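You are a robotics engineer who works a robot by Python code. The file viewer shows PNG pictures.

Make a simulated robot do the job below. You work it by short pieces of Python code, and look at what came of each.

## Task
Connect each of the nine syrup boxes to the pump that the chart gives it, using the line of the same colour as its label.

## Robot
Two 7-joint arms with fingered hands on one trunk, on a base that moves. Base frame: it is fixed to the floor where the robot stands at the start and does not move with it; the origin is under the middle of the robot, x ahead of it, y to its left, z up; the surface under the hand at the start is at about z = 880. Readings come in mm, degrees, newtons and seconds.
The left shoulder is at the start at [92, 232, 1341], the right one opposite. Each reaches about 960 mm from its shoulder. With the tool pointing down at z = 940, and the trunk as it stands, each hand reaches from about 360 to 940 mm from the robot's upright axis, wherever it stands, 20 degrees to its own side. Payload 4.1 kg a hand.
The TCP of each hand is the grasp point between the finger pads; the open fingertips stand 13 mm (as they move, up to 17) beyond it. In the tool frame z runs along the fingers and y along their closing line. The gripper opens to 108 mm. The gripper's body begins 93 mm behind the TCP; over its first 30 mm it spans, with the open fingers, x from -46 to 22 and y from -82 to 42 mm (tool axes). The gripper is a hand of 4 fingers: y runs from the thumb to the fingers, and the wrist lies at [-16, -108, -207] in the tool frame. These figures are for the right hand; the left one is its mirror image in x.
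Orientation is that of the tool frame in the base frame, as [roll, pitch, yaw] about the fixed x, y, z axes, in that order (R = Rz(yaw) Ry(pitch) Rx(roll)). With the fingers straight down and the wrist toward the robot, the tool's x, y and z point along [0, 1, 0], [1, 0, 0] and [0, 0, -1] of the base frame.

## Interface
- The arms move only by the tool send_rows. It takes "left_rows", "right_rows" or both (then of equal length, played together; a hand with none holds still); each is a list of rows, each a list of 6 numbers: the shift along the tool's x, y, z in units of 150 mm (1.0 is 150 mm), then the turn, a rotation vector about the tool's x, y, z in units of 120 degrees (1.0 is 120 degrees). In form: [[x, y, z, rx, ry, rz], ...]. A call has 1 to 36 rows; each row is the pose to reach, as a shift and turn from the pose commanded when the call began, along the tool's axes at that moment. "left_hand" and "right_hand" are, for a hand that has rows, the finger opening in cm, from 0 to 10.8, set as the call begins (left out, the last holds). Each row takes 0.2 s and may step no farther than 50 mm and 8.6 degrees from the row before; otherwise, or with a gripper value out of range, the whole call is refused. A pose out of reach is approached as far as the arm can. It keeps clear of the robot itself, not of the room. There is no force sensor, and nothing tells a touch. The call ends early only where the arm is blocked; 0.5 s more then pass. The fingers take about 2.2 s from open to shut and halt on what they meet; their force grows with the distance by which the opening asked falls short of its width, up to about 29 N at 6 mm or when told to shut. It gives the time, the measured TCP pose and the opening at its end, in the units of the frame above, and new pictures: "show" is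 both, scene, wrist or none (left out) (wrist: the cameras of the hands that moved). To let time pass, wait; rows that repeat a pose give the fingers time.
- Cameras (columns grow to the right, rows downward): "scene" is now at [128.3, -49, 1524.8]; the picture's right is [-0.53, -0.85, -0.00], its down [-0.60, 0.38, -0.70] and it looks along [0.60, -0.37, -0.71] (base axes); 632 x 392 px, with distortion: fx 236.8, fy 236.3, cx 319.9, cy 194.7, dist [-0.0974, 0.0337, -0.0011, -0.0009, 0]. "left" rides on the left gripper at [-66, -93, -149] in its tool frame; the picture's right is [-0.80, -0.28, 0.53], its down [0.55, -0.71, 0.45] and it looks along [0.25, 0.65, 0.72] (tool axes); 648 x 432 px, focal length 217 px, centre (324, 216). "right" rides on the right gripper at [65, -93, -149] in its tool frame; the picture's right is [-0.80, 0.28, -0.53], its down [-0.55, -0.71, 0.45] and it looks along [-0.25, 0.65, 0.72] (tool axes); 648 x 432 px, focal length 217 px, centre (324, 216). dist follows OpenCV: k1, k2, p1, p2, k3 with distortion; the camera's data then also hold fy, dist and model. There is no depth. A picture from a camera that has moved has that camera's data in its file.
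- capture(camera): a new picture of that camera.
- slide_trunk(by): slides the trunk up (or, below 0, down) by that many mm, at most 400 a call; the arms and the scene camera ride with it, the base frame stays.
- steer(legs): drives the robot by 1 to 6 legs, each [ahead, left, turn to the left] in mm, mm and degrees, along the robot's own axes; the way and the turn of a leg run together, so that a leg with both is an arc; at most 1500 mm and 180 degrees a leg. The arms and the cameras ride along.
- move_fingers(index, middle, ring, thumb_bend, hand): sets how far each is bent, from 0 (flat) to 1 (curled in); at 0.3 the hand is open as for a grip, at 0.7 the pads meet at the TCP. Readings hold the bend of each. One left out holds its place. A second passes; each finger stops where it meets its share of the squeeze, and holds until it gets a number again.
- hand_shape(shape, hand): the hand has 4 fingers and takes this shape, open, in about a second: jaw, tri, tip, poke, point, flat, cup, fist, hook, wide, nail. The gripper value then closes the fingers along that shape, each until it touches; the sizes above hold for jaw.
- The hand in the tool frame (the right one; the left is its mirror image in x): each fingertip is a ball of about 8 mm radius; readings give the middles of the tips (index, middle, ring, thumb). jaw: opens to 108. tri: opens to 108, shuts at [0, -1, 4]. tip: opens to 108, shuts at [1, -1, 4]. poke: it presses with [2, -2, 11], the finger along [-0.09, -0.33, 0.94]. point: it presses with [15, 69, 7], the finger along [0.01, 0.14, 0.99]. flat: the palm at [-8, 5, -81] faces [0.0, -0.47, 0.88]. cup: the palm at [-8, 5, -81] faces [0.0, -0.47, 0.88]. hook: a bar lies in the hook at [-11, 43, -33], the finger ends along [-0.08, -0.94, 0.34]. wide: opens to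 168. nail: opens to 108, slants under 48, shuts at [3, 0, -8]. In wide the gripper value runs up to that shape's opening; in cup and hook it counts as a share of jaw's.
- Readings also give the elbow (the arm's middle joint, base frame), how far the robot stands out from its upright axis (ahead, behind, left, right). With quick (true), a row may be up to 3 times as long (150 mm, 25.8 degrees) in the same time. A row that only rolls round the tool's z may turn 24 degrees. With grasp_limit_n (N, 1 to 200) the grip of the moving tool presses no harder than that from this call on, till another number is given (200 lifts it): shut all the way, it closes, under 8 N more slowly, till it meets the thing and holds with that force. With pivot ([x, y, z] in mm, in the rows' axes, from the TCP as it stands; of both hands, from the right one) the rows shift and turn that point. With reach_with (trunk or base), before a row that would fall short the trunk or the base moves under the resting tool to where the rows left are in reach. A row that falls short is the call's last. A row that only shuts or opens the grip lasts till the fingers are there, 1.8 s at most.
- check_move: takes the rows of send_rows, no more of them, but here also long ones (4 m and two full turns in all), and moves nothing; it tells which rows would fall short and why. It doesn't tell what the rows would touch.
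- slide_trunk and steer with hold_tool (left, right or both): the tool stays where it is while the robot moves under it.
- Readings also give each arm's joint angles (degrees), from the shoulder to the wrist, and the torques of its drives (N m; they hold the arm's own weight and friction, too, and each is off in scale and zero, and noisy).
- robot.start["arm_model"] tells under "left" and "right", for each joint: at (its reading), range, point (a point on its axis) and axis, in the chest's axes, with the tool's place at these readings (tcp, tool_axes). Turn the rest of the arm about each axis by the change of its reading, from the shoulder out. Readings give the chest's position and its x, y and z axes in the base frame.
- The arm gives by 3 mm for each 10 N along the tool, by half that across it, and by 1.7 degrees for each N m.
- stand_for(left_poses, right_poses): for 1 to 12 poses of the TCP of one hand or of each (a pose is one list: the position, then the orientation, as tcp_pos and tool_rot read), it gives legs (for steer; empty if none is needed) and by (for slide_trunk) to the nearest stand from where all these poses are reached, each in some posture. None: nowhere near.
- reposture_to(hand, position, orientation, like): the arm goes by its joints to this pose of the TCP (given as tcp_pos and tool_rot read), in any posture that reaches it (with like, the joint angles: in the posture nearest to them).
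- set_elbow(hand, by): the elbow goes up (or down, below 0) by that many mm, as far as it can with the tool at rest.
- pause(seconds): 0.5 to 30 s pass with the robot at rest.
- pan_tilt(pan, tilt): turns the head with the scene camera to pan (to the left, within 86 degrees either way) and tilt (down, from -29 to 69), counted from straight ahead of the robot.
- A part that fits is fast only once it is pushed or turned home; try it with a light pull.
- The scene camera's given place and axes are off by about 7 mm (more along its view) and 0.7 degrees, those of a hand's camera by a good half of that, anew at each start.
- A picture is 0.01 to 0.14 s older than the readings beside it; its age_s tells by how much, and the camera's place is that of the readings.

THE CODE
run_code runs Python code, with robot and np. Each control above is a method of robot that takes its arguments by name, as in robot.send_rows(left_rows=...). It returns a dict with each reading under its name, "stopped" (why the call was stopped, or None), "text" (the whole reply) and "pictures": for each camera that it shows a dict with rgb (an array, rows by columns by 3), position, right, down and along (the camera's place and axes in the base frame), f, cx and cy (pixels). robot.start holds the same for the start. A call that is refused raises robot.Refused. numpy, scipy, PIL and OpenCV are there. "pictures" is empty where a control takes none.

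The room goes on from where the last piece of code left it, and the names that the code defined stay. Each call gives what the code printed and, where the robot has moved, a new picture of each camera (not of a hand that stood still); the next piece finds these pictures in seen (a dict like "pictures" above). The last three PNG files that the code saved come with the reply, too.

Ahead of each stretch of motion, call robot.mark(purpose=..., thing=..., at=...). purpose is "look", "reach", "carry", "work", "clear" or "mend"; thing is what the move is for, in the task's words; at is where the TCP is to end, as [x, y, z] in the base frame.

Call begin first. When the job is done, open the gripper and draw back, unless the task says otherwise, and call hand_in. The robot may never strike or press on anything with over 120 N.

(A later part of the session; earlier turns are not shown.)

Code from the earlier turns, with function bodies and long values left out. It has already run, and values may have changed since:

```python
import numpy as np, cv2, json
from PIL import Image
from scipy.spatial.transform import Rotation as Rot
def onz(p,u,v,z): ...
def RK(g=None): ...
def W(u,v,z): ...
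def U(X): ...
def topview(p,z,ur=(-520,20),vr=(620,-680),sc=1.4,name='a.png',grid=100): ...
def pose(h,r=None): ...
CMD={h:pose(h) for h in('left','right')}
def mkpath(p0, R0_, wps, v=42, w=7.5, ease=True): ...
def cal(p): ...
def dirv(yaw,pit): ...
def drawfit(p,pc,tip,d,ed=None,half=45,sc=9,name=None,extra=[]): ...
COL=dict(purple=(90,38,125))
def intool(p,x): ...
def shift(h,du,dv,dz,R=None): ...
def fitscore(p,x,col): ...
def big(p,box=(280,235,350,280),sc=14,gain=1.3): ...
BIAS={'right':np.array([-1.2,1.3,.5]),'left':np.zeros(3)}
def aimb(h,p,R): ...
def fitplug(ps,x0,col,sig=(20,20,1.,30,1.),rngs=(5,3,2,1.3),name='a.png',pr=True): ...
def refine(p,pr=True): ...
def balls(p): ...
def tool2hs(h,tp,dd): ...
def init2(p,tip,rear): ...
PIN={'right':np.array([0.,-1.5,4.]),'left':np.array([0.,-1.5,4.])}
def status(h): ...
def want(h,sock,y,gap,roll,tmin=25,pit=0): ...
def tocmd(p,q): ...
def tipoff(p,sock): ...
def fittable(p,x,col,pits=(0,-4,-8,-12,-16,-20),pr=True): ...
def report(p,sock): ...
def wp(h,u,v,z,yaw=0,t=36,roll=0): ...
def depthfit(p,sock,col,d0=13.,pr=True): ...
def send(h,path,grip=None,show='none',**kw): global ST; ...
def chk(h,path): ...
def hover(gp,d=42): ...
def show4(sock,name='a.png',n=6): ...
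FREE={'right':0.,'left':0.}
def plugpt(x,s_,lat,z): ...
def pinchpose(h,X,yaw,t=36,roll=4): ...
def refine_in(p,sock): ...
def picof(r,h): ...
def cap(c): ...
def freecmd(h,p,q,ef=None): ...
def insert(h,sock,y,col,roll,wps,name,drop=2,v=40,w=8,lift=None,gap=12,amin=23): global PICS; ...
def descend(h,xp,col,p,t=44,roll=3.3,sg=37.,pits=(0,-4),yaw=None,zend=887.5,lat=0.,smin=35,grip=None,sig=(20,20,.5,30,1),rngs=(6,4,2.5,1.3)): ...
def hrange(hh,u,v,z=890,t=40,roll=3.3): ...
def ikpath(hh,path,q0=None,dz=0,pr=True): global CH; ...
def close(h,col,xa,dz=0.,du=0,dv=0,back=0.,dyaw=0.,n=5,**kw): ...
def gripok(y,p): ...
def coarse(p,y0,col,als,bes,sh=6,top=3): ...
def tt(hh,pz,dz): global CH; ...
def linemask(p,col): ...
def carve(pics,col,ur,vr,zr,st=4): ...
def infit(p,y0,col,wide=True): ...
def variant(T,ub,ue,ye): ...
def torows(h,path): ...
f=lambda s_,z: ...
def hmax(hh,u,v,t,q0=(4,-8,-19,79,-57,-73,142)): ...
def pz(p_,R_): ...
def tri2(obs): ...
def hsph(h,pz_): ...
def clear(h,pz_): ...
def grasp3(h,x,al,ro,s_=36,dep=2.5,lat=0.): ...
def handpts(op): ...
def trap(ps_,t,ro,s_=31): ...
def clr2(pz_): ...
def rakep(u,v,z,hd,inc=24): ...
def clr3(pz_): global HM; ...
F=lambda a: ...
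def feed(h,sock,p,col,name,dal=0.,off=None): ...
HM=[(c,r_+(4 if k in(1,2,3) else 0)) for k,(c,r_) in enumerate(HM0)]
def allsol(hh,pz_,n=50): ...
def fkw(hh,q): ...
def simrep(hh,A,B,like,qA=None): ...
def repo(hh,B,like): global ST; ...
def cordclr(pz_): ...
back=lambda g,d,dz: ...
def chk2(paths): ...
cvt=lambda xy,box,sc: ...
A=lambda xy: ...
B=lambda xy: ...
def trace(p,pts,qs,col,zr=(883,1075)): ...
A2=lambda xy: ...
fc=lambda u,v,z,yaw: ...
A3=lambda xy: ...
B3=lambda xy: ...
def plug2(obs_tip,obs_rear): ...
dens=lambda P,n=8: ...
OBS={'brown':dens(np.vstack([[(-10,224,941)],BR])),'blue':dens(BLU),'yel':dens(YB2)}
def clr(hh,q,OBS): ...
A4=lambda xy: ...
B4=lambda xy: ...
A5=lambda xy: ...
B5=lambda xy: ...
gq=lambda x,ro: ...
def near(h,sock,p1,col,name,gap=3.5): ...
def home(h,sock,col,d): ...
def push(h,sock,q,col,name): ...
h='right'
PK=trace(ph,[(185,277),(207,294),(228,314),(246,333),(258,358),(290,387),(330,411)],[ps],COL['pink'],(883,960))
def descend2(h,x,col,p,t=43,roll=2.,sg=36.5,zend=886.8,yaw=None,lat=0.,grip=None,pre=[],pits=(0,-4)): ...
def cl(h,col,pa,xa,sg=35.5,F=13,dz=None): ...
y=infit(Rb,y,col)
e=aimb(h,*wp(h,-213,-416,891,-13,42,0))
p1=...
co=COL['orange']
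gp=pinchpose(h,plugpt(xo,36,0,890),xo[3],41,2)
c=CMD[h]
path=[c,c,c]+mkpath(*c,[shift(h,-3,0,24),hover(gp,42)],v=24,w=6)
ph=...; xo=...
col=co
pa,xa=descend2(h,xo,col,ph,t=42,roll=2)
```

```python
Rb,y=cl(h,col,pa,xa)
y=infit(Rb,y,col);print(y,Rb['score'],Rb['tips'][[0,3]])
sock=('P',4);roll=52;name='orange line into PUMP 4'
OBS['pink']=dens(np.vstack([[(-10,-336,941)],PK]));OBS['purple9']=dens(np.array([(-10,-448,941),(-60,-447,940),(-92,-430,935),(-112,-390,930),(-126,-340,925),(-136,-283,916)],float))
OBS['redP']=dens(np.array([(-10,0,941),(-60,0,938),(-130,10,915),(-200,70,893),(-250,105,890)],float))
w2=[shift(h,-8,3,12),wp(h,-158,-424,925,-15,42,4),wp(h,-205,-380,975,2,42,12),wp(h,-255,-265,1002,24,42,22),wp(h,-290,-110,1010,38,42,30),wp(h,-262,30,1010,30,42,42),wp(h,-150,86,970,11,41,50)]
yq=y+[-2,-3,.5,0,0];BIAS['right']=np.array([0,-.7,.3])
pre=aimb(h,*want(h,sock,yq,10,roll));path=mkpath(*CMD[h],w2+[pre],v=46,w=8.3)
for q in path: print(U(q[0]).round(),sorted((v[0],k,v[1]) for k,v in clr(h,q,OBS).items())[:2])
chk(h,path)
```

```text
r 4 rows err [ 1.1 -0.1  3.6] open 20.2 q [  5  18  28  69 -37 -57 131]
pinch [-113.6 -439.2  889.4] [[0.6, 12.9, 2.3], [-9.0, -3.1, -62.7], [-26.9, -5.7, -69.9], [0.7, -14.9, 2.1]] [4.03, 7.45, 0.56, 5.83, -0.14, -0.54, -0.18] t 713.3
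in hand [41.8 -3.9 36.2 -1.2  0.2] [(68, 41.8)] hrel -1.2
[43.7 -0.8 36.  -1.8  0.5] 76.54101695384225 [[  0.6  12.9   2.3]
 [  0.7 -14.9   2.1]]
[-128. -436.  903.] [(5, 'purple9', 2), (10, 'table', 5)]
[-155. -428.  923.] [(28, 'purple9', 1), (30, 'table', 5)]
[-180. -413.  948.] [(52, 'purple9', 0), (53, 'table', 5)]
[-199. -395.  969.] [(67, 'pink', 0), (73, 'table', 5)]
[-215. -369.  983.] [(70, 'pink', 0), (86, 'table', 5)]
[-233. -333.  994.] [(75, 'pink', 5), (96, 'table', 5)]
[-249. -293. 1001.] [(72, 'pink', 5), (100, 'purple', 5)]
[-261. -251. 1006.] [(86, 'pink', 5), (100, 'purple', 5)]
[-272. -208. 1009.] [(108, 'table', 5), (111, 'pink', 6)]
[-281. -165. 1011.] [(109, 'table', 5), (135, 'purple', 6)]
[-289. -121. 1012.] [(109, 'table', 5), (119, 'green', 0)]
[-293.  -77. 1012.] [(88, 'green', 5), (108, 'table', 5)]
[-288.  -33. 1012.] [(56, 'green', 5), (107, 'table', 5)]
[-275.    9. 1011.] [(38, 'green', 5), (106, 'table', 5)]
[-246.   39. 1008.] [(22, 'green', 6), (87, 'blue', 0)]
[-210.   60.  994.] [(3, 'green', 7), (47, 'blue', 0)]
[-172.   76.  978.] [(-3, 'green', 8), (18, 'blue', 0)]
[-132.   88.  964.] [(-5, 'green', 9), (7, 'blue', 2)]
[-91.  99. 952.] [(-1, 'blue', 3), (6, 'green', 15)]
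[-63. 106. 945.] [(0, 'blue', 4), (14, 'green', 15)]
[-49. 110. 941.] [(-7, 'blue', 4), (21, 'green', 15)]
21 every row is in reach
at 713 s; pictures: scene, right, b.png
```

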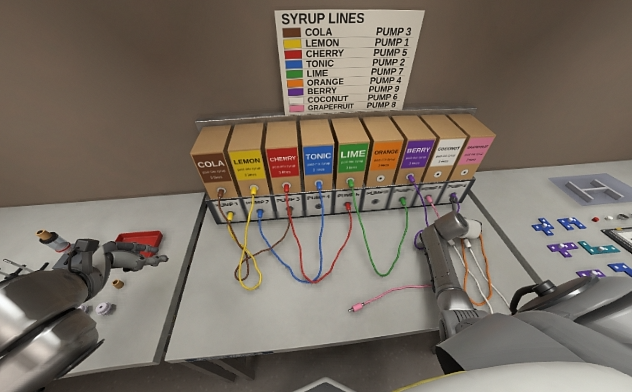

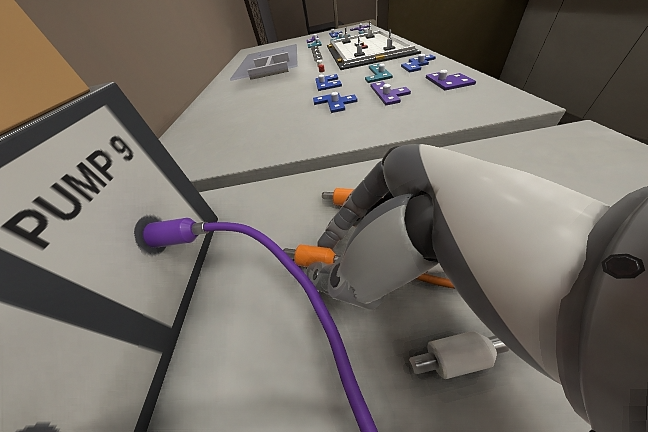

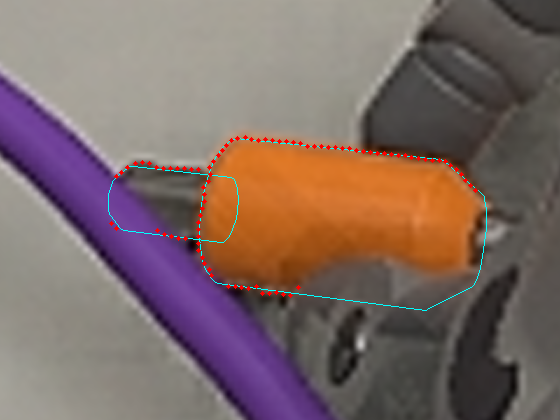

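```python
c0=CMD[h];Xp=c0[0]+c0[1]@PIN[h];R2=Rot.from_rotvec(c0[1][:,1]*np.radians(3.5)).as_matrix()@c0[1]
if R2[2,2]>c0[1][2,2]: R2=Rot.from_rotvec(-c0[1][:,1]*np.radians(3.5)).as_matrix()@c0[1]
c1=(Xp-R2@PIN[h]+[0,0,.3],R2)
r=send(h,[c1]*3,grip=2.5,show='wrist');status(h)
pa=picof(r,h);refine(pa,False);xa=fittable(pa,xa,col,pits=(0,-4));pa['yy']=tool2hs(h,*intool(pa,xa));print(xa,pa['yy'])
Rb,y=cl(h,col,pa,xa,dz=.3)
y=infit(Rb,y,col);print(y,Rb['score'],Rb['tips'][[0,3]])
p=cap('left');refine(p);ps=cap('scene');refine(ps)
print('blue');trace(ps,[(319.5,192),(320,205),(320.5,220),(321,235),(321,250),(320,265)],[p],COL['blue'],(884,1070))
print('green');trace(ps,[(351.5,190),(354,203),(357,216),(361,230),(365,243),(370,257),(376,269)],[p],COL['green'],(884,1070))
Image.fromarray(p['rgb']).save('a.png')
```

```text
r 3 rows err [ 0.6 -0.2  3.1] open 24.7 q [  6  18  28  70 -34 -60 127]
pinch [-114.1 -439.3  889.2] [[0.8, 14.9, 3.0], [-9.0, -3.1, -62.7], [-26.3, -6.3, -69.8], [0.3, -16.8, 2.1]] [5.57, 8.57, 0.58, 6.24, -0.49, -0.43, -0.14] t 714.4
[(0, 76), (-4, 77)]
[ -82.1 -451.5  888.7  -22.5   -4. ] [43.1  0.4 35.8 -2.1  1.7]
r 4 rows err [ 1.  -1.1  2.1] open 20.8 q [  6  18  28  70 -34 -60 127]
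pinch [-113.7 -439.5  888.5] [[0.5, 13.6, 3.4], [-9.0, -3.1, -62.7], [-27.2, -4.0, -71.1], [-0.2, -14.1, 2.0]] [5.47, 9.06, 0.61, 7.46, -0.64, -0.15, 0.06] t 715.9
in hand [43.3  0.5 36.1 -1.5  1.7] [(77, 43.3)] hrel 0.6
[45.3  2.4 35.9 -2.   2. ] 72.77746668785808 [[  0.5  13.6   3.4]
 [ -0.2 -14.1   2. ]]
sockets P4 v [0.44, -0.08, -0.43, -0.02, 0.15, -0.05]
sockets P4 P6 B6 B8 B9 v [0.06, -0.03, 0.09, 0.0, 0.01, -0.0]
blue
[([-46, 112, 1060], 1.0)]
[([-96, 116, 1050], 0.9)]
[([-134, 119, 1020], 0.9)]
[([-164, 121, 980], 0.9)]
[]
[]
green
[]
[]
[]
[]
[]
[]
[]
at 716 s; pictures: scene, right, b.png, a.png
```

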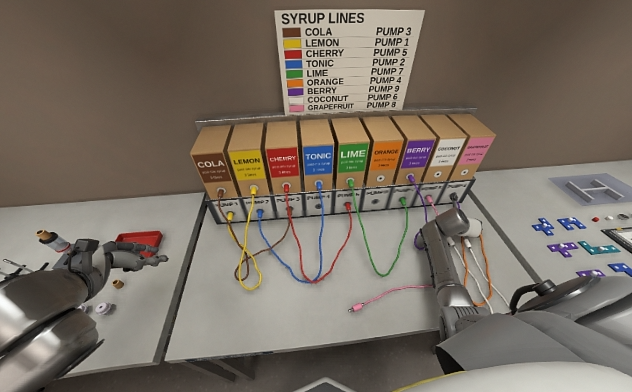

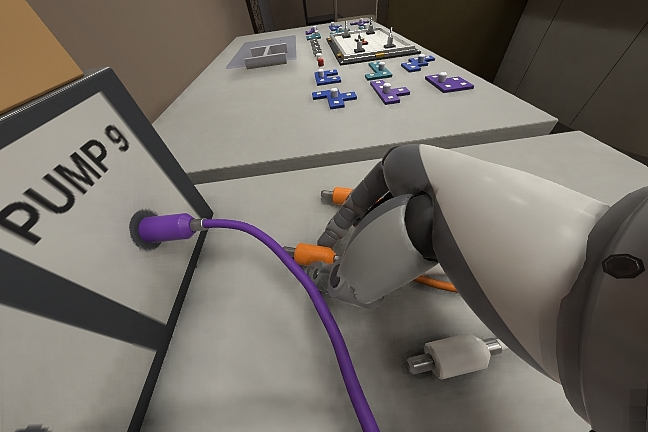

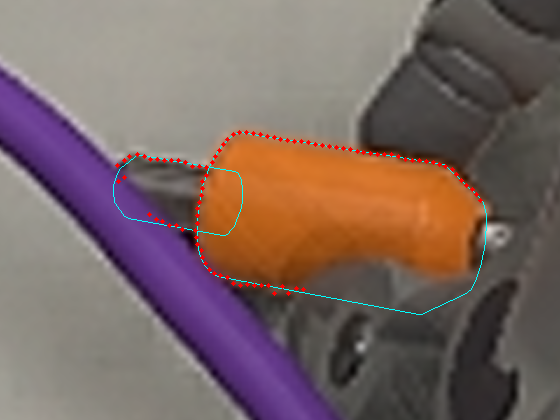

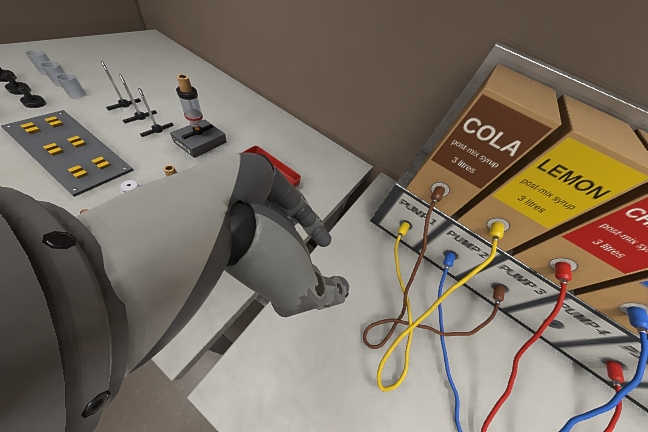

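```python
y=np.array([40.5,0,36,-1.2,1.2])
G2=[]
for uv,z in zip([(351.5,190),(354,203),(357,216),(361,230),(365,243),(370,257),(376,269)],[1058,1046,1024,998,972,942,912]): G2.append(U(onz(cal(ps),*uv,z)))
print(np.round(G2));OBS['green']=dens(np.vstack([[(-10,0,1061)],G2]))
OBS['blue']=dens(np.array([(-10,112,1061),(-46,112,1060),(-96,116,1050),(-134,119,1020),(-164,121,980),(-215,127,935),(-255,135,905),(-275,160,888)],float))
sub={k:OBS[k] for k in('green','blue','redP')}
mc=lambda q:min(v[0] for v in clr(h,q,sub).values())
yq=y+[-2,-3,.5,0,0]
for ro in(50,56,62,68): print(ro,[clr(h,want(h,sock,yq,g,ro),sub) for g in(10,-14)])
for u,z in[(-250,1000),(-200,985),(-150,968),(-100,953)]:
    res=sorted([(mc(wp(h,u,v,z,yw,39,ro)),v,yw,ro) for v in range(50,116,6) for yw in(0,6,12,18) for ro in(40,46,52,58)],reverse=True);print(u,res[:5])
```

```text
[[ -46.    3. 1058.]
 [ -96.    4. 1046.]
 [-134.   -0. 1024.]
 [-173.   -8.  998.]
 [-206.  -17.  972.]
 [-242.  -29.  942.]
 [-271.  -46.  912.]]
50 [{'green': (21, 15), 'blue': (-4, 4), 'redP': (36, 8), 'table': (34, 5), 'rack': (38, 0)}, {'green': (22, 15), 'blue': (-1, 4), 'redP': (36, 8), 'table': (34, 5), 'rack': (14, 0)}]
56 [{'green': (15, 15), 'blue': (6, 4), 'redP': (33, 8), 'table': (32, 5), 'rack': (38, 0)}, {'green': (12, 16), 'blue': (8, 4), 'redP': (34, 8), 'table': (32, 5), 'rack': (14, 0)}]
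62 [{'green': (8, 16), 'blue': (15, 4), 'redP': (31, 8), 'table': (31, 6), 'rack': (38, 0)}, {'green': (-1, 16), 'blue': (18, 4), 'redP': (28, 9), 'table': (31, 6), 'rack': (14, 0)}]
68 [{'green': (-4, 16), 'blue': (24, 4), 'redP': (24, 9), 'table': (28, 6), 'rack': (38, 0)}, {'green': (-14, 16), 'blue': (28, 4), 'redP': (21, 9), 'table': (28, 6), 'rack': (14, 0)}]
-250 [(72, 86, 0, 40), (70, 86, 0, 46), (69, 92, 0, 40), (68, 92, 6, 40), (68, 86, 6, 40)]
-200 [(36, 86, 0, 52), (36, 80, 0, 40), (35, 92, 0, 58), (35, 80, 0, 46), (34, 92, 6, 52)]
-150 [(13, 80, 0, 46), (11, 86, 0, 52), (10, 80, 6, 40), (10, 80, 0, 52), (10, 80, 0, 40)]
-100 [(11, 92, 0, 52), (8, 92, 6, 46), (7, 98, 0, 58), (7, 86, 0, 46), (6, 92, 12, 40)]
at 716 s; pictures: none, as the robot has not moved
```

```python
roll=56
w2=[shift(h,-8,3,12),wp(h,-158,-424,925,-15,39,4),wp(h,-205,-380,975,2,39,10),wp(h,-255,-265,1002,22,39,18),wp(h,-295,-100,1010,32,39,27),wp(h,-275,55,1005,18,39,40),wp(h,-205,84,986,4,39,49),wp(h,-150,83,968,0,39,49),wp(h,-100,95,953,0,39,53)]
pre=aimb(h,*want(h,sock,yq,10,roll));path=mkpath(*CMD[h],w2+[pre],v=46,w=8.3)
print([mc(q) for q in path])
if chk(h,path):
    robot.mark(purpose='carry',thing=name,at=list(map(float,pre[0])))
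    r=send(h,path,show='both');p1=picof(r,h);refine(p1);FREE[h]=((pose(h)[0]-CMD[h][0])@RK()[1])[0]*.5;y2=infit(p1,yq,col);PICS=[p1];report(p1,sock);print(p1['tips'][[0,3]]);show4(sock)
```

```text
[11, 31, 56, 78, 91, 100, 105, 108, 110, 111, 94, 70, 61, 64, 53, 39, 19, 7, 6, 11, 5]
21 every row is in reach
r 21 rows err [ 2.4 -1.8 -0.4] open 15.2 q [ 12  10 -12  97   6 -77 153]
sockets P4 v [0.1, 1.09, -0.16, -0.08, 0.0, -0.02]
t 721.0 y [48.4 -5.3 35.4 -2.7 -0.7] score [(79, 48.3), (81, 48.4), (77, 47.1)] tip off [-9.4  7.7 -2.6] [ 9.7 -3.3]
[[  0.9  13.5   3.6]
 [  0.2 -14.2   3.4]]
at 722 s; pictures: scene, right, a.png
```

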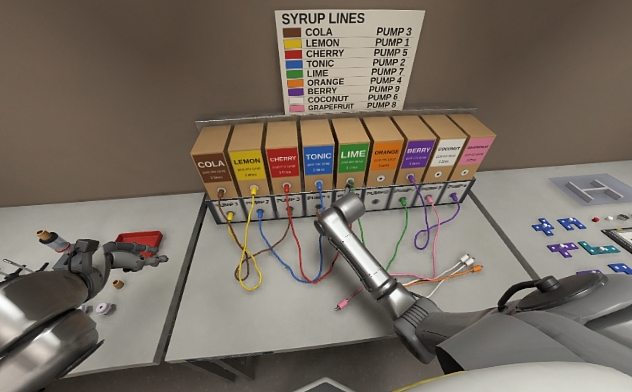

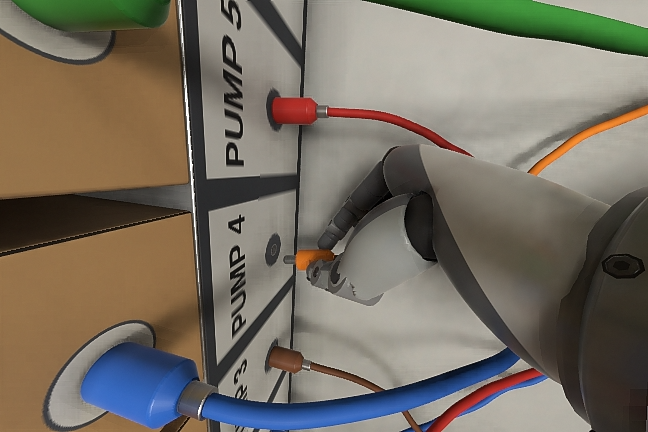

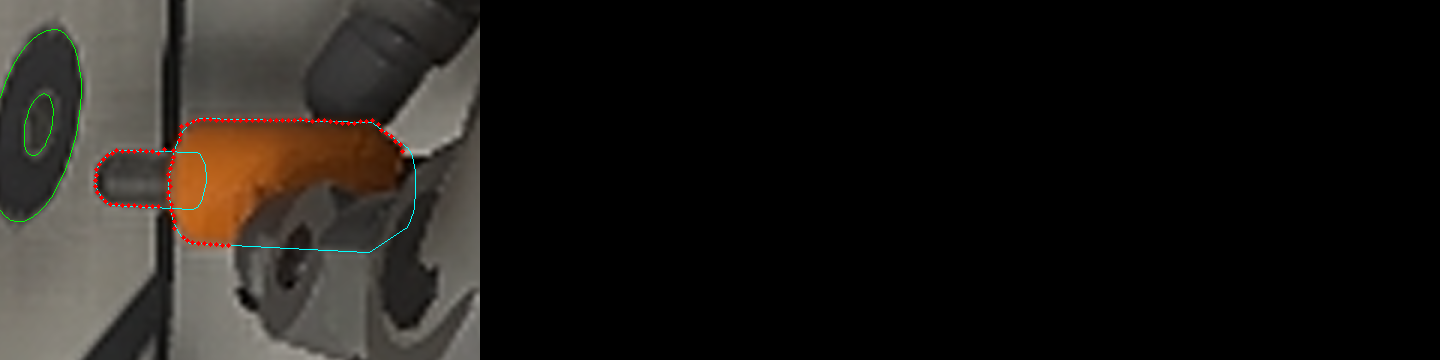

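```python
yq=p1['y']+[1.,0,0,0,0]
for ro in(56,60,64): print(ro,[clr(h,want(h,sock,yq,g,ro),sub) for g in(4,-14)])
q=tocmd(p1,want(h,sock,yq,5,61))
robot.mark(purpose='work',thing=name,at=list(map(float,tocmd(p1,want(h,sock,yq,-14,61))[0])))
r=send(h,mkpath(*CMD[h],[q],v=8,w=4,ease=False),show='wrist');p2=picof(r,h);refine(p2);infit(p2,yq,col,False);PICS.append(p2);report(p2,sock);print(p2['tips'][[0,3]])
o,an=tipoff(p2,sock)
if p2['score']>60 and np.abs(o[1:]).max()<3 and np.abs(an).max()<5: print(push(h,sock,p2,col,name))
show4(sock)
```

```text
56 [{'green': (31, 15), 'blue': (-6, 4), 'redP': (37, 8), 'table': (32, 5), 'rack': (30, 0)}, {'green': (32, 15), 'blue': (-2, 4), 'redP': (38, 8), 'table': (32, 5), 'rack': (12, 0)}]
60 [{'green': (28, 15), 'blue': (0, 4), 'redP': (36, 8), 'table': (31, 6), 'rack': (30, 0)}, {'green': (25, 16), 'blue': (3, 4), 'redP': (37, 8), 'table': (31, 6), 'rack': (12, 0)}]
64 [{'green': (20, 18), 'blue': (6, 4), 'redP': (34, 9), 'table': (29, 6), 'rack': (30, 0)}, {'green': (16, 18), 'blue': (9, 4), 'redP': (33, 9), 'table': (29, 6), 'rack': (12, 0)}]
r 3 rows err [ 1.4 -0.9 -0.9] open 4.0 q [ 10   4 -10  96  -3 -71 161]
sockets P4 v [-0.09, 0.94, -0.21, -0.07, -0.01, -0.01]
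t 723.1 y [ 46.2 -10.9  36.7  -2.7  -0.6] score [(7, 44.8), (8, 46.2), (7, 49.1)] tip off [-5.   0.9  4. ] [-0.   6.6]
[[  0.3  11.1   5.3]
 [  0.7 -11.7   3. ]]
at 723 s; pictures: scene, right, a.png
```

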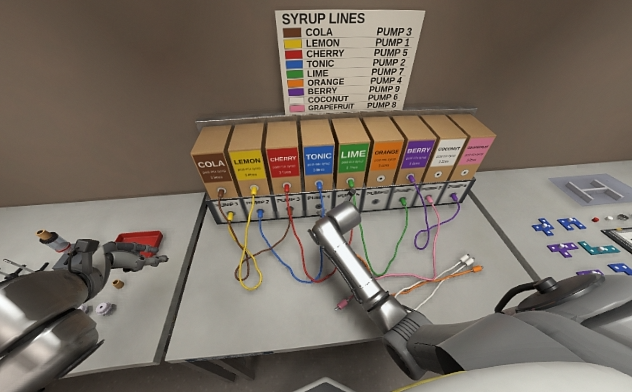

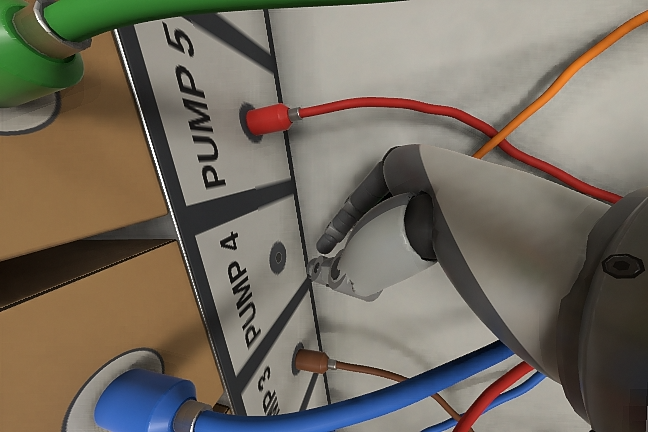

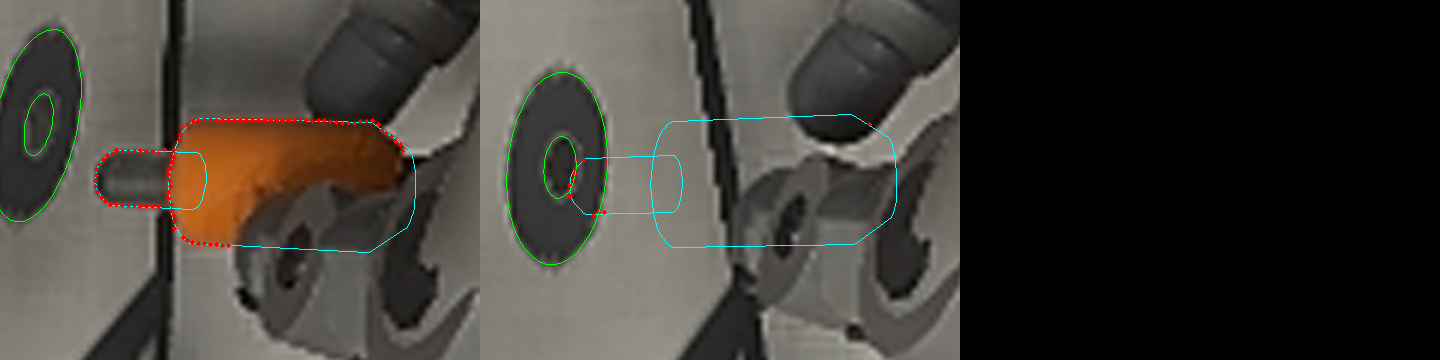

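```python
p=cap('left');refine(p);ps=cap('scene');refine(ps);pq=cap('right');refine(pq)
Image.fromarray(big(p,(470,280,648,432),6,1.2)).save('a.png');topview(cal(ps),886,ur=(-520,20),vr=(300,-620),sc=1.9,name='b.png');Image.fromarray(big(pq,(260,130,540,400),4,1.3)).save('c.png')
depthfit(p1,('P',5),COL['red']);refine_in(pq,('P',5));depthfit(pq,('P',5),COL['red'])
```

```text
sockets P4 v [0.17, -0.22, -0.06, 0.03, 0.04, -0.05]
sockets P4 P6 B6 B8 B9 v [0.08, -0.02, 0.18, -0.0, 0.0, -0.01]
sockets P4 v [-0.09, 0.96, -0.21, -0.08, -0.01, -0.01]
   depth ('P', 5) [13.8 -0.5 -0.7  0.8  2.9] sd 0.25 score 100
   depth ('P', 5) [14.  -0.1 -1.   0.3  0. ] sd 0.42 score 93
at 723 s; pictures: a.png, b.png, c.png
```

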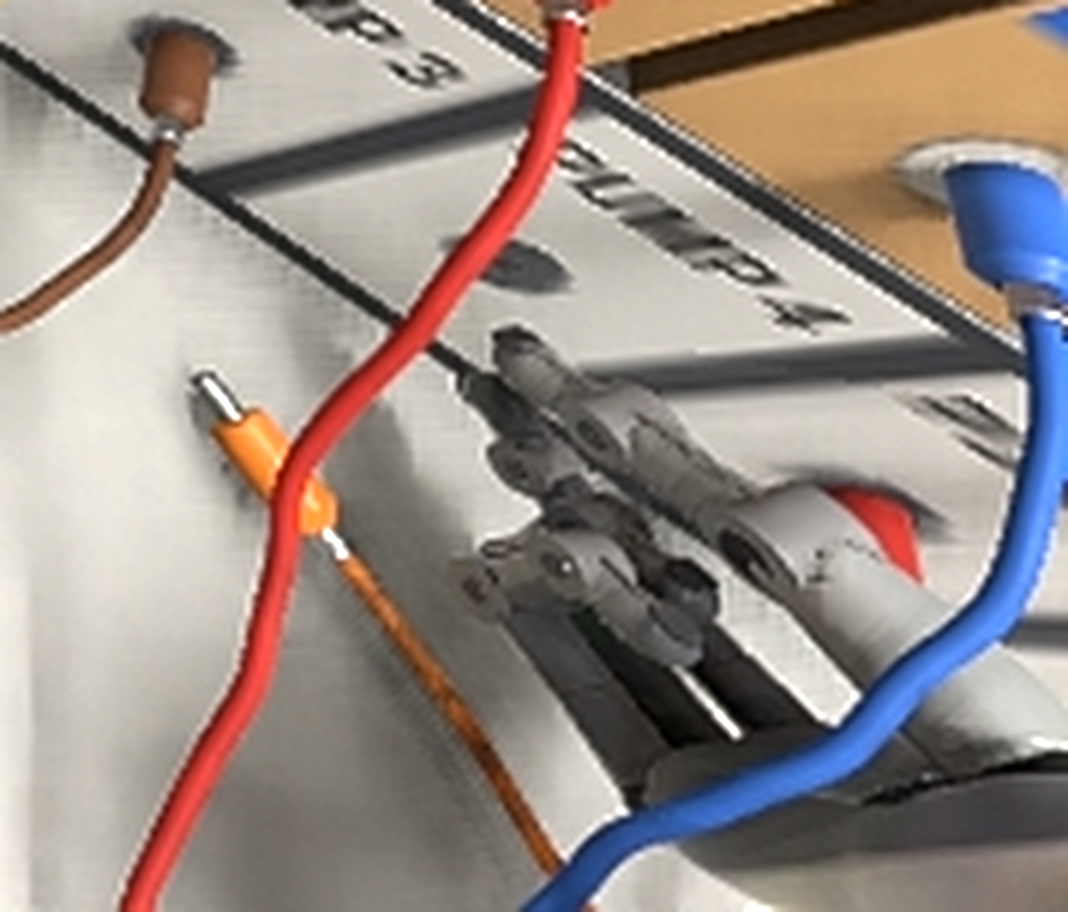

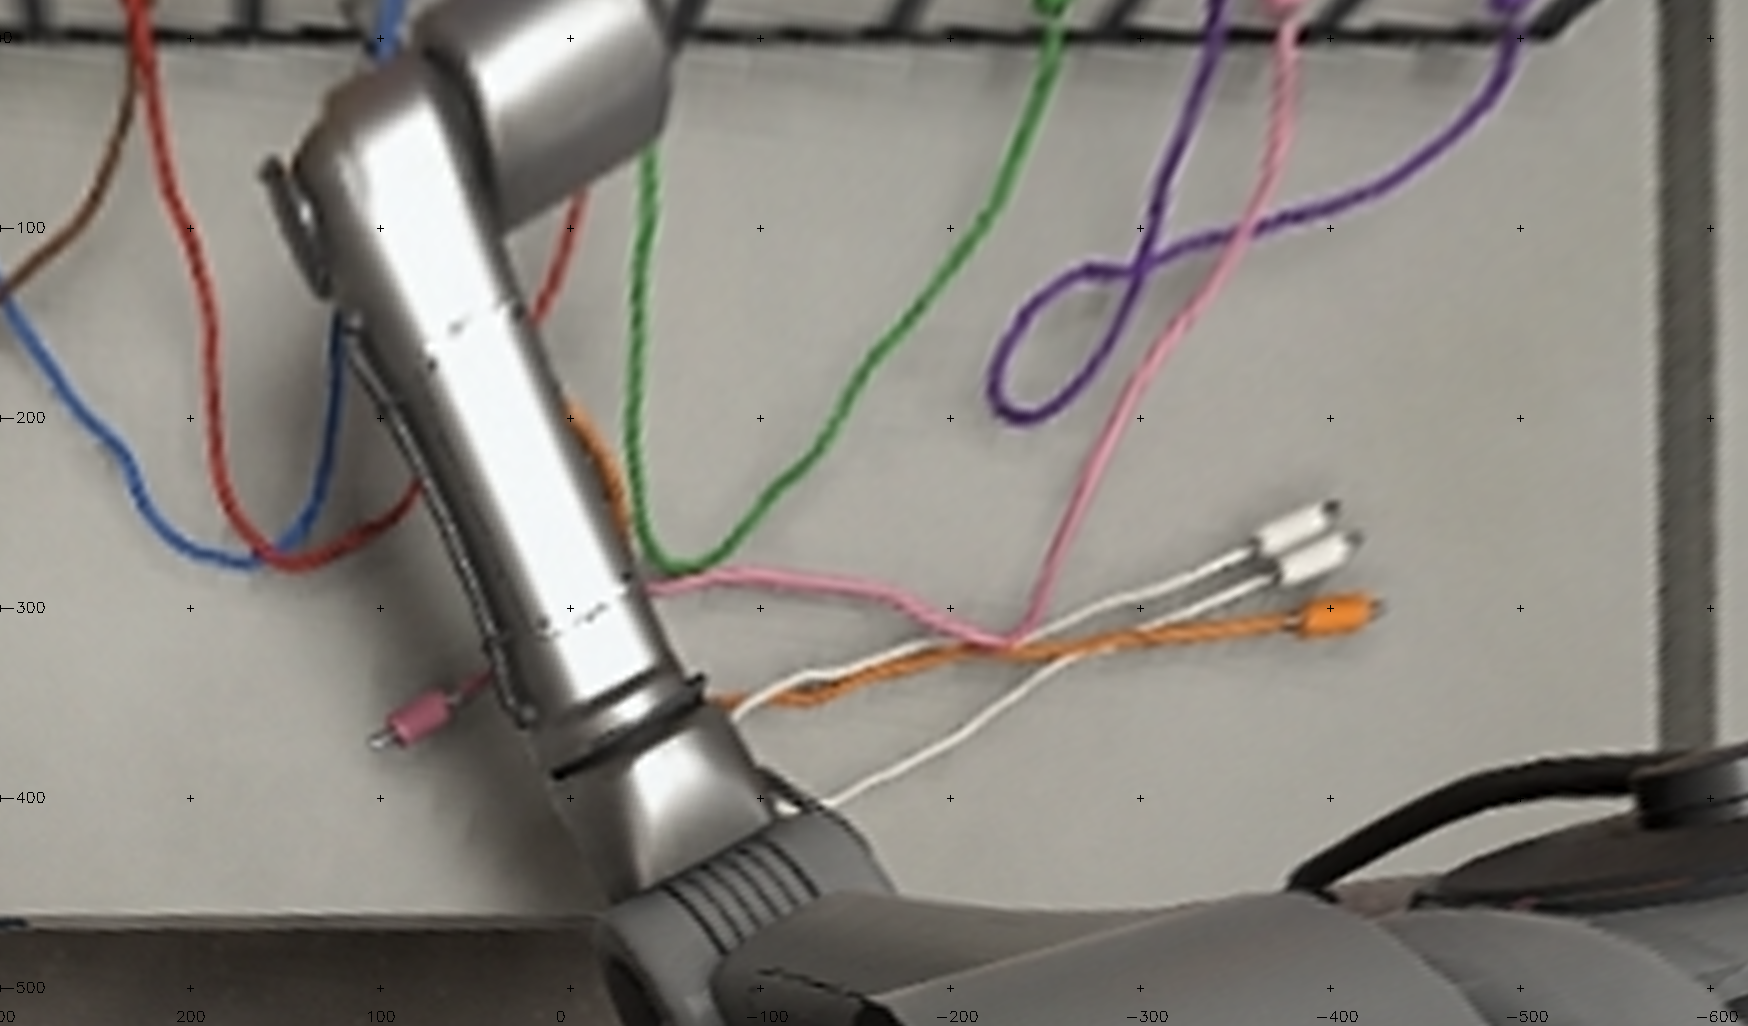

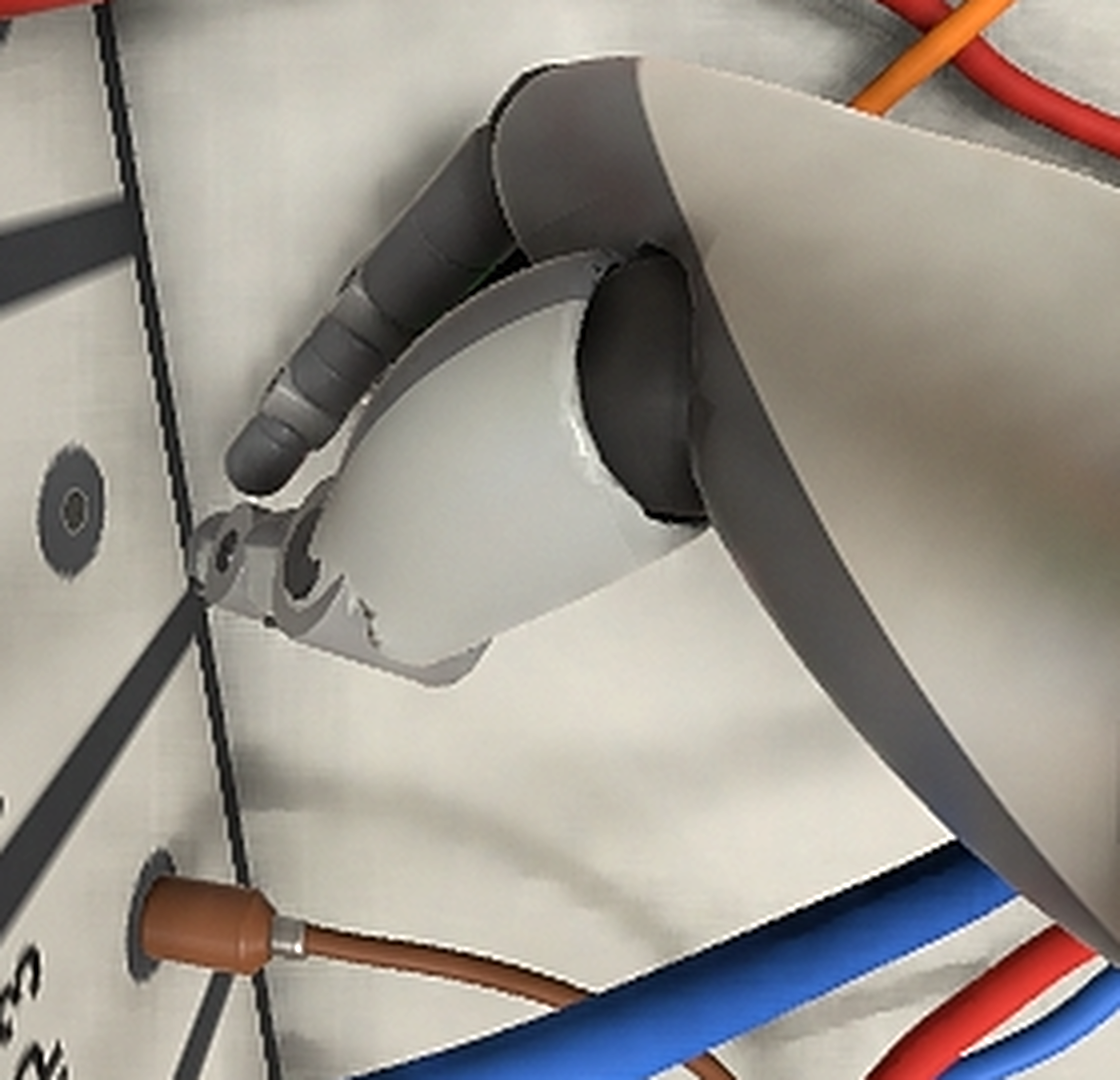

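```python
A6=lambda xy:cvt(xy,(470,280),6)
xo=fitplug([p],init2(p,A6((200,373)),A6((342,555))),col,sig=(20,20,.3,30,1),rngs=(3,2,1.3),name='a.png');print(fitscore(p,xo,col))
OBS['redB']=dens(np.vstack([[(-10,224,1061)],trace(p,[A6(a) for a in[(565,60),(520,200),(420,335),(310,450),(272,580),(240,710),(160,860)]],[ps],COL['red'],(900,1070))]))
OBS['brown']=dens(np.array([(-10,224,941),(-53,224,938),(-75,228,936),(-108,243,930),(-126,253,927),(-147,281,923)],float))
sub={k:OBS[k] for k in('green','blue','redP','redB','brown')}
for t in(38,42,45):
    gp=pinchpose(h,plugpt(xo,36,0,890),xo[3],t,2);print(t,U(gp[0]).round(),clr(h,gp,sub),tt(h,gp,0))
```

```text
plug [-71.8 163.4 889.7  62.8  -0.3] med 0.16 n 45
32.30742626311573
[]
[([-84, 220, 1042], 0.4)]
[([-115, 217, 1015], 0.5)]
[([-136, 209, 978], 0.2)]
[([-161, 196, 956], 0.2)]
[([-188, 187, 939], 0.2)]
[]
38 [-88. 128. 893.] {'green': (23, 16), 'blue': (2, 4), 'redP': (25, 14), 'redB': (58, 3), 'brown': (92, 0), 'table': (0, 5), 'rack': (52, 7)} [  4  12 -20  92 -11 -47  87] e0 m35
42 [-88. 128. 893.] {'green': (16, 16), 'blue': (8, 4), 'redP': (23, 14), 'redB': (61, 3), 'brown': (92, 0), 'table': (0, 5), 'rack': (53, 7)} [  3  11 -18  92 -11 -42  86] e0 m34
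45 [-88. 128. 893.] {'green': (12, 16), 'blue': (12, 4), 'redP': (22, 14), 'redB': (62, 3), 'brown': (93, 0), 'table': (0, 5), 'rack': (54, 7)} [  2  10 -16  91 -10 -38  86] e0 m33
at 723 s; pictures: a.png
```

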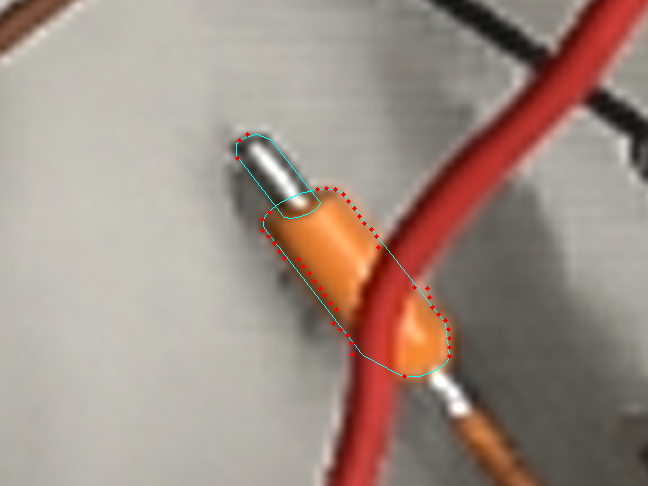

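```python
if len(HM)==19: HM.append(((25,-77,-155),14))
gp=pinchpose(h,plugpt(xo,36,0,890),xo[3],42,1)
wq=[wp(h,-75,95,945,18,44,42),wp(h,-98,92,935,42,43,20),hover(gp,40)]
path=mkpath(*CMD[h],wq,v=30,w=8)
for q in path: print(U(q[0]).round(),sorted((v[0],k,v[1]) for k,v in clr(h,q,sub).items())[:2])
chk(h,path)
```

```text
[-49. 107. 942.] [(3, 'blue', 4), (24, 'green', 15)]
[-56. 102. 944.] [(9, 'blue', 4), (15, 'green', 15)]
[-63.  97. 945.] [(5, 'green', 15), (13, 'blue', 3)]
[-70.  94. 946.] [(-3, 'green', 15), (12, 'blue', 3)]
[-77.  91. 946.] [(-8, 'green', 15), (13, 'blue', 3)]
[-83.  90. 945.] [(-10, 'green', 15), (12, 'blue', 3)]
[-90.  88. 943.] [(-11, 'green', 15), (12, 'blue', 3)]
[-95.  88. 941.] [(-12, 'green', 15), (13, 'blue', 3)]
[-98.  88. 938.] [(-12, 'green', 15), (13, 'blue', 3)]
[-99.  90. 935.] [(-12, 'green', 15), (14, 'blue', 3)]
[-99.  93. 931.] [(-10, 'green', 15), (14, 'blue', 3)]
[-100.   98.  927.] [(-6, 'green', 15), (13, 'blue', 3)]
[-100.  102.  924.] [(-2, 'green', 15), (13, 'blue', 3)]
[-100.  104.  923.] [(0, 'green', 15), (13, 'blue', 3)]
14 every row is in reach
at 723 s; pictures: scene
```

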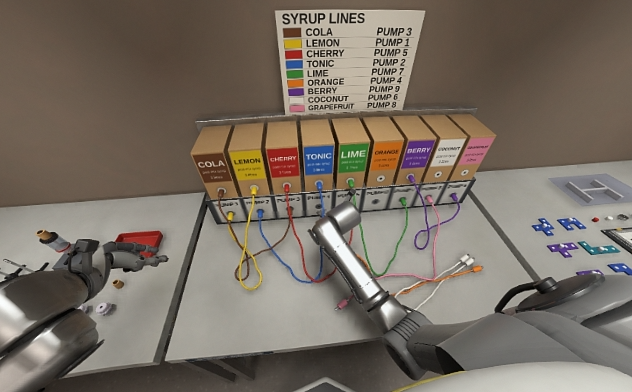

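```python
wq=[wp(h,-70,107,938,17,43,41),wp(h,-90,108,927,41,42,19),hover(gp,32)]
path=mkpath(*CMD[h],wq,v=30,w=8.3);print([mc(q) for q in path])
robot.mark(purpose='mend',thing='orange line, dropped plug',at=list(map(float,gp[0])))
r=send(h,path,grip=2.8,show='wrist');ph=picof(r,h);refine(ph);status(h)
x=fitplug([ph],xo,col,sig=(20,20,.5,30,1),rngs=(6,4,2.5,1.3),name=None);x=fittable(ph,x,col,pits=(0,-4));print(x,fitscore(ph,x,col))
Image.fromarray(drawfit(ph,cal(ph),W(*x[:3]),dirv(*x[3:]),half=50,sc=7)).save('a.png')
```

```text
[1, 3, 6, 9, 5, 3, 3, 1, 1, 1, 3, 5, 5, 5]
r 14 rows err [ 0.  -0.6  1.1] open 24.2 q [  6  32 -38  98 -15 -46 117]
sockets P4 P6 v [-0.36, 0.63, -0.34, -0.04, 0.0, -0.03]
pinch [-97.7 111.5 914.8] [[-0.6, 21.5, 4.9], [-9.8, -3.5, -49.8], [-26.8, -8.3, -59.9], [-1.0, -22.9, 2.7]] [7.65, 5.98, 3.6, 8.34, -0.81, 0.37, 0.08] t 727.0
plug [-70.3 163.6 889.6  57.1  -2.1] med 0.1 n 67
[(0, 52), (-4, 58)]
[-70.  163.4 888.7  56.3  -4.2] 57.981222075899794
at 727 s; pictures: scene, right, a.png
```

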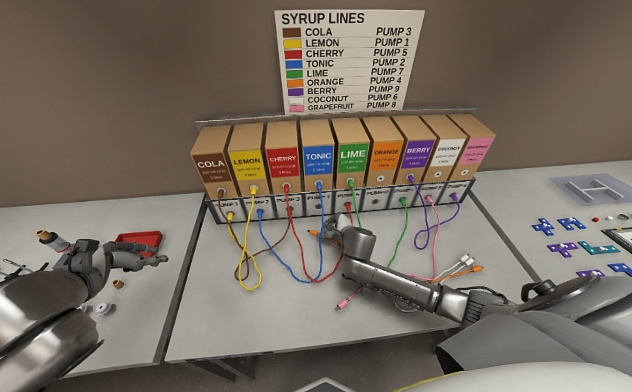

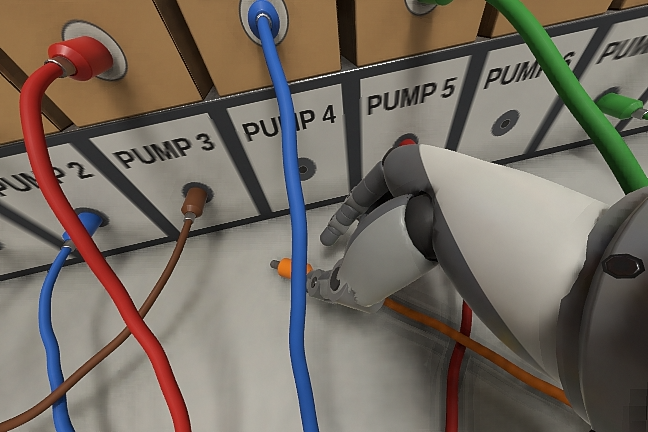

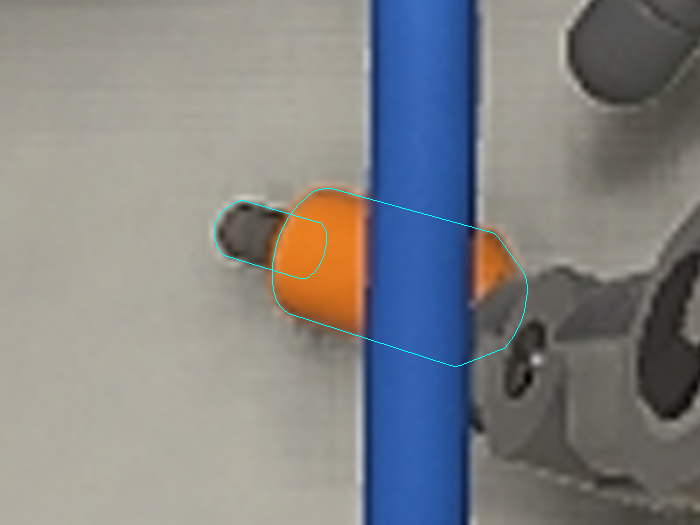

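```python
p=cap('left');refine(p)
x=fitplug([ph,p],x,col,sig=(20,20,.5,30,4),rngs=(3,2,1.3),name='b.png')
BIAS['right']=np.array([0,-.6,.8])
def descend3(h,x,col,p,t=42,roll=1.,sg=35.5,zend=888.6,yaw=None,lat=0.,grip=None,pits=(0,-4),far=True):
    f=lambda s_,z:freecmd(h,p,pinchpose(h,plugpt(x,s_,lat,z),x[3] if yaw is None else yaw,t,roll))
    path=(mkpath(*CMD[h],[f(sg+16,912)],v=32,ease=False) if far else [])+[f(sg+7,902),f(sg,894),f(sg,891),f(sg,zend)]
    r=send(h,path,grip=grip,show='wrist');status(h)
    pa=picof(r,h);refine(pa,False);xa=fitplug([pa],x,col,sig=(20,20,.5,30,1),rngs=(4,2.5,1.3),name=None,pr=False);xa=fittable(pa,xa,col,pits=pits);pa['yy']=tool2hs(h,*intool(pa,xa));print('plug',xa,'in hand',pa['yy'])
    x1=fitplug([pa],xa,col,sig=(10,10,10,20,20),rngs=(2,1.3,1.3),name=None,pr=False);print('by size',tool2hs(h,*intool(pa,x1)))
    Image.fromarray(drawfit(pa,cal(pa),W(*xa[:3]),dirv(*xa[3:]),half=50,sc=7,extra=balls(pa))).save('a.png');return pa,xa
robot.mark(purpose='reach',thing='orange line, left end',at=list(map(float,gp[0])))
pa,xa=descend3(h,x,col,ph,far=False)
```

```text
sockets P4 v [0.18, -0.22, -0.08, 0.03, 0.04, -0.05]
plug [-70.2 163.  888.5  55.5  -6.5] med 0.1 n 108
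r 4 rows err [ 0.  -0.2  2.9] open 24.7 q [  7  24 -37  91 -24 -49 122]
pinch [-91.9 134.3 890.3] [[-0.6, 21.5, 4.9], [-9.8, -3.5, -49.8], [-26.8, -8.3, -59.9], [-1.0, -22.9, 2.7]] [6.56, 4.36, 1.86, 6.33, -0.4, 0.03, -0.15] t 728.2
[(0, 86), (-4, 97)]
plug [-69.1 162.9 888.7  55.5  -4.1] in hand [46.   0.1 35.4 -0.4  0.4]
by size [47.5  0.6 34.7 -1.2  1.9]
at 728 s; pictures: scene, right, b.png, a.png
```

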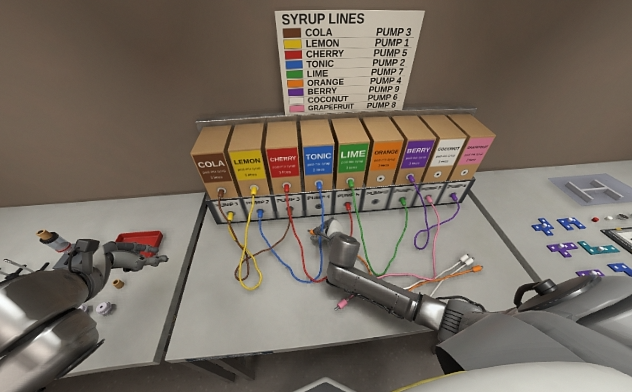

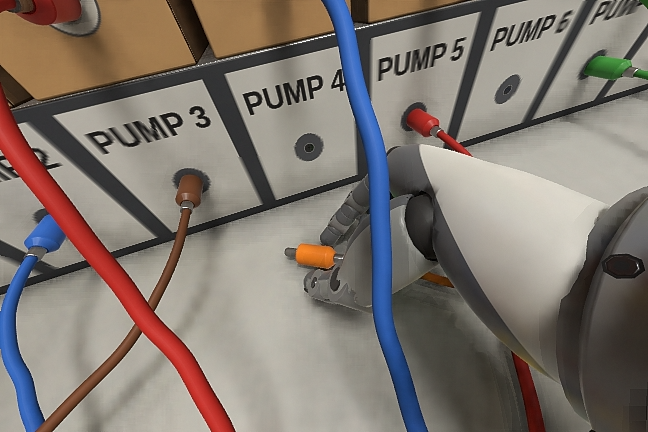

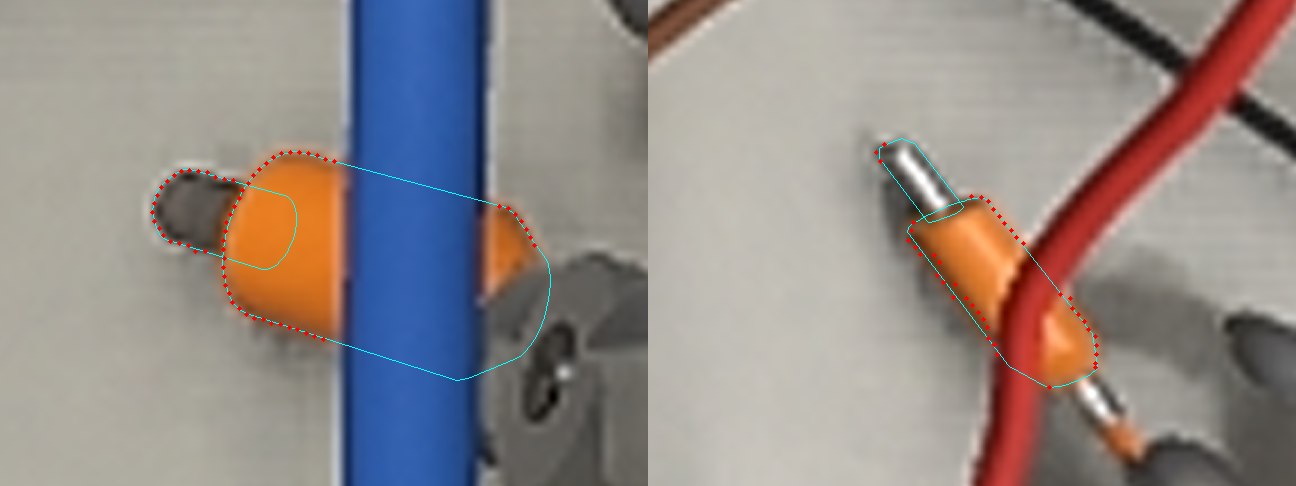

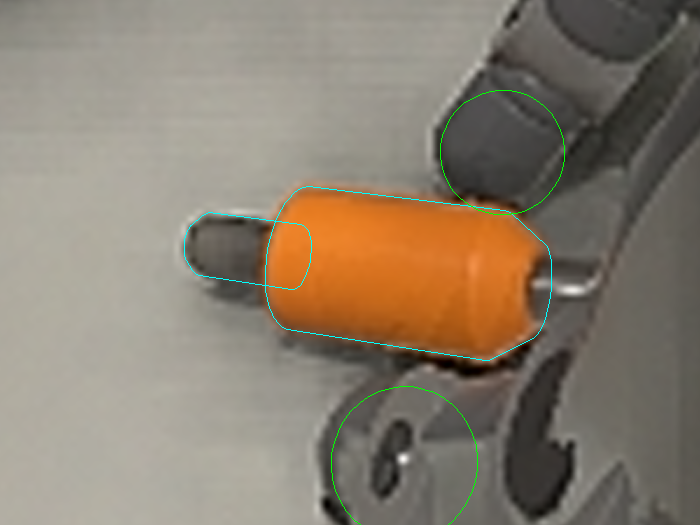

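```python
Rb,y=cl(h,col,pa,xa,sg=34.5,dz=.2)
y=infit(Rb,y,col);print(y,Rb['score'],Rb['tips'][[0,3]])
yq=y+[1.5,-2.5,0,0,0]
for roll in(42,48,54): print(roll,[clr(h,want(h,sock,yq,g,roll),sub) for g in(6,-14)])
```

```text
r 4 rows err [ 0.7 -0.1  3.3] open 8.7 q [  7  24 -37  91 -23 -49 122]
pinch [-90.6 134.5 891. ] [[1.3, 11.7, 4.1], [-10.3, -2.7, -60.8], [-27.8, -7.4, -68.8], [0.0, -16.2, 4.4]] [6.64, 3.97, 2.56, 6.84, -0.65, -0.19, -0.01] t 730.3
in hand [48.1 -0.6 36.2 -2.3  0.5] [(81, 48.1)] hrel 0.7
[48.2 -0.2 36.  -2.6  0.8] 83.40539723320383 [[  1.3  11.7   4.1]
 [  0.  -16.2   4.4]]
42 [{'green': (45, 15), 'blue': (-24, 4), 'redP': (43, 8), 'redB': (72, 3), 'brown': (84, 1), 'table': (35, 5), 'rack': (34, 0)}, {'green': (45, 15), 'blue': (-13, 4), 'redP': (43, 8), 'redB': (74, 4), 'brown': (84, 1), 'table': (35, 5), 'rack': (14, 0)}]
48 [{'green': (39, 15), 'blue': (-16, 4), 'redP': (39, 8), 'redB': (78, 3), 'brown': (87, 1), 'table': (33, 5), 'rack': (34, 0)}, {'green': (39, 15), 'blue': (-10, 4), 'redP': (40, 8), 'redB': (82, 4), 'brown': (87, 1), 'table': (33, 5), 'rack': (14, 0)}]
54 [{'green': (33, 15), 'blue': (-8, 4), 'redP': (37, 8), 'redB': (84, 3), 'brown': (90, 1), 'table': (32, 5), 'rack': (34, 0)}, {'green': (34, 15), 'blue': (-4, 4), 'redP': (38, 8), 'redB': (90, 4), 'brown': (90, 1), 'table': (32, 5), 'rack': (14, 0)}]
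at 730 s; pictures: scene, right, b.png
```

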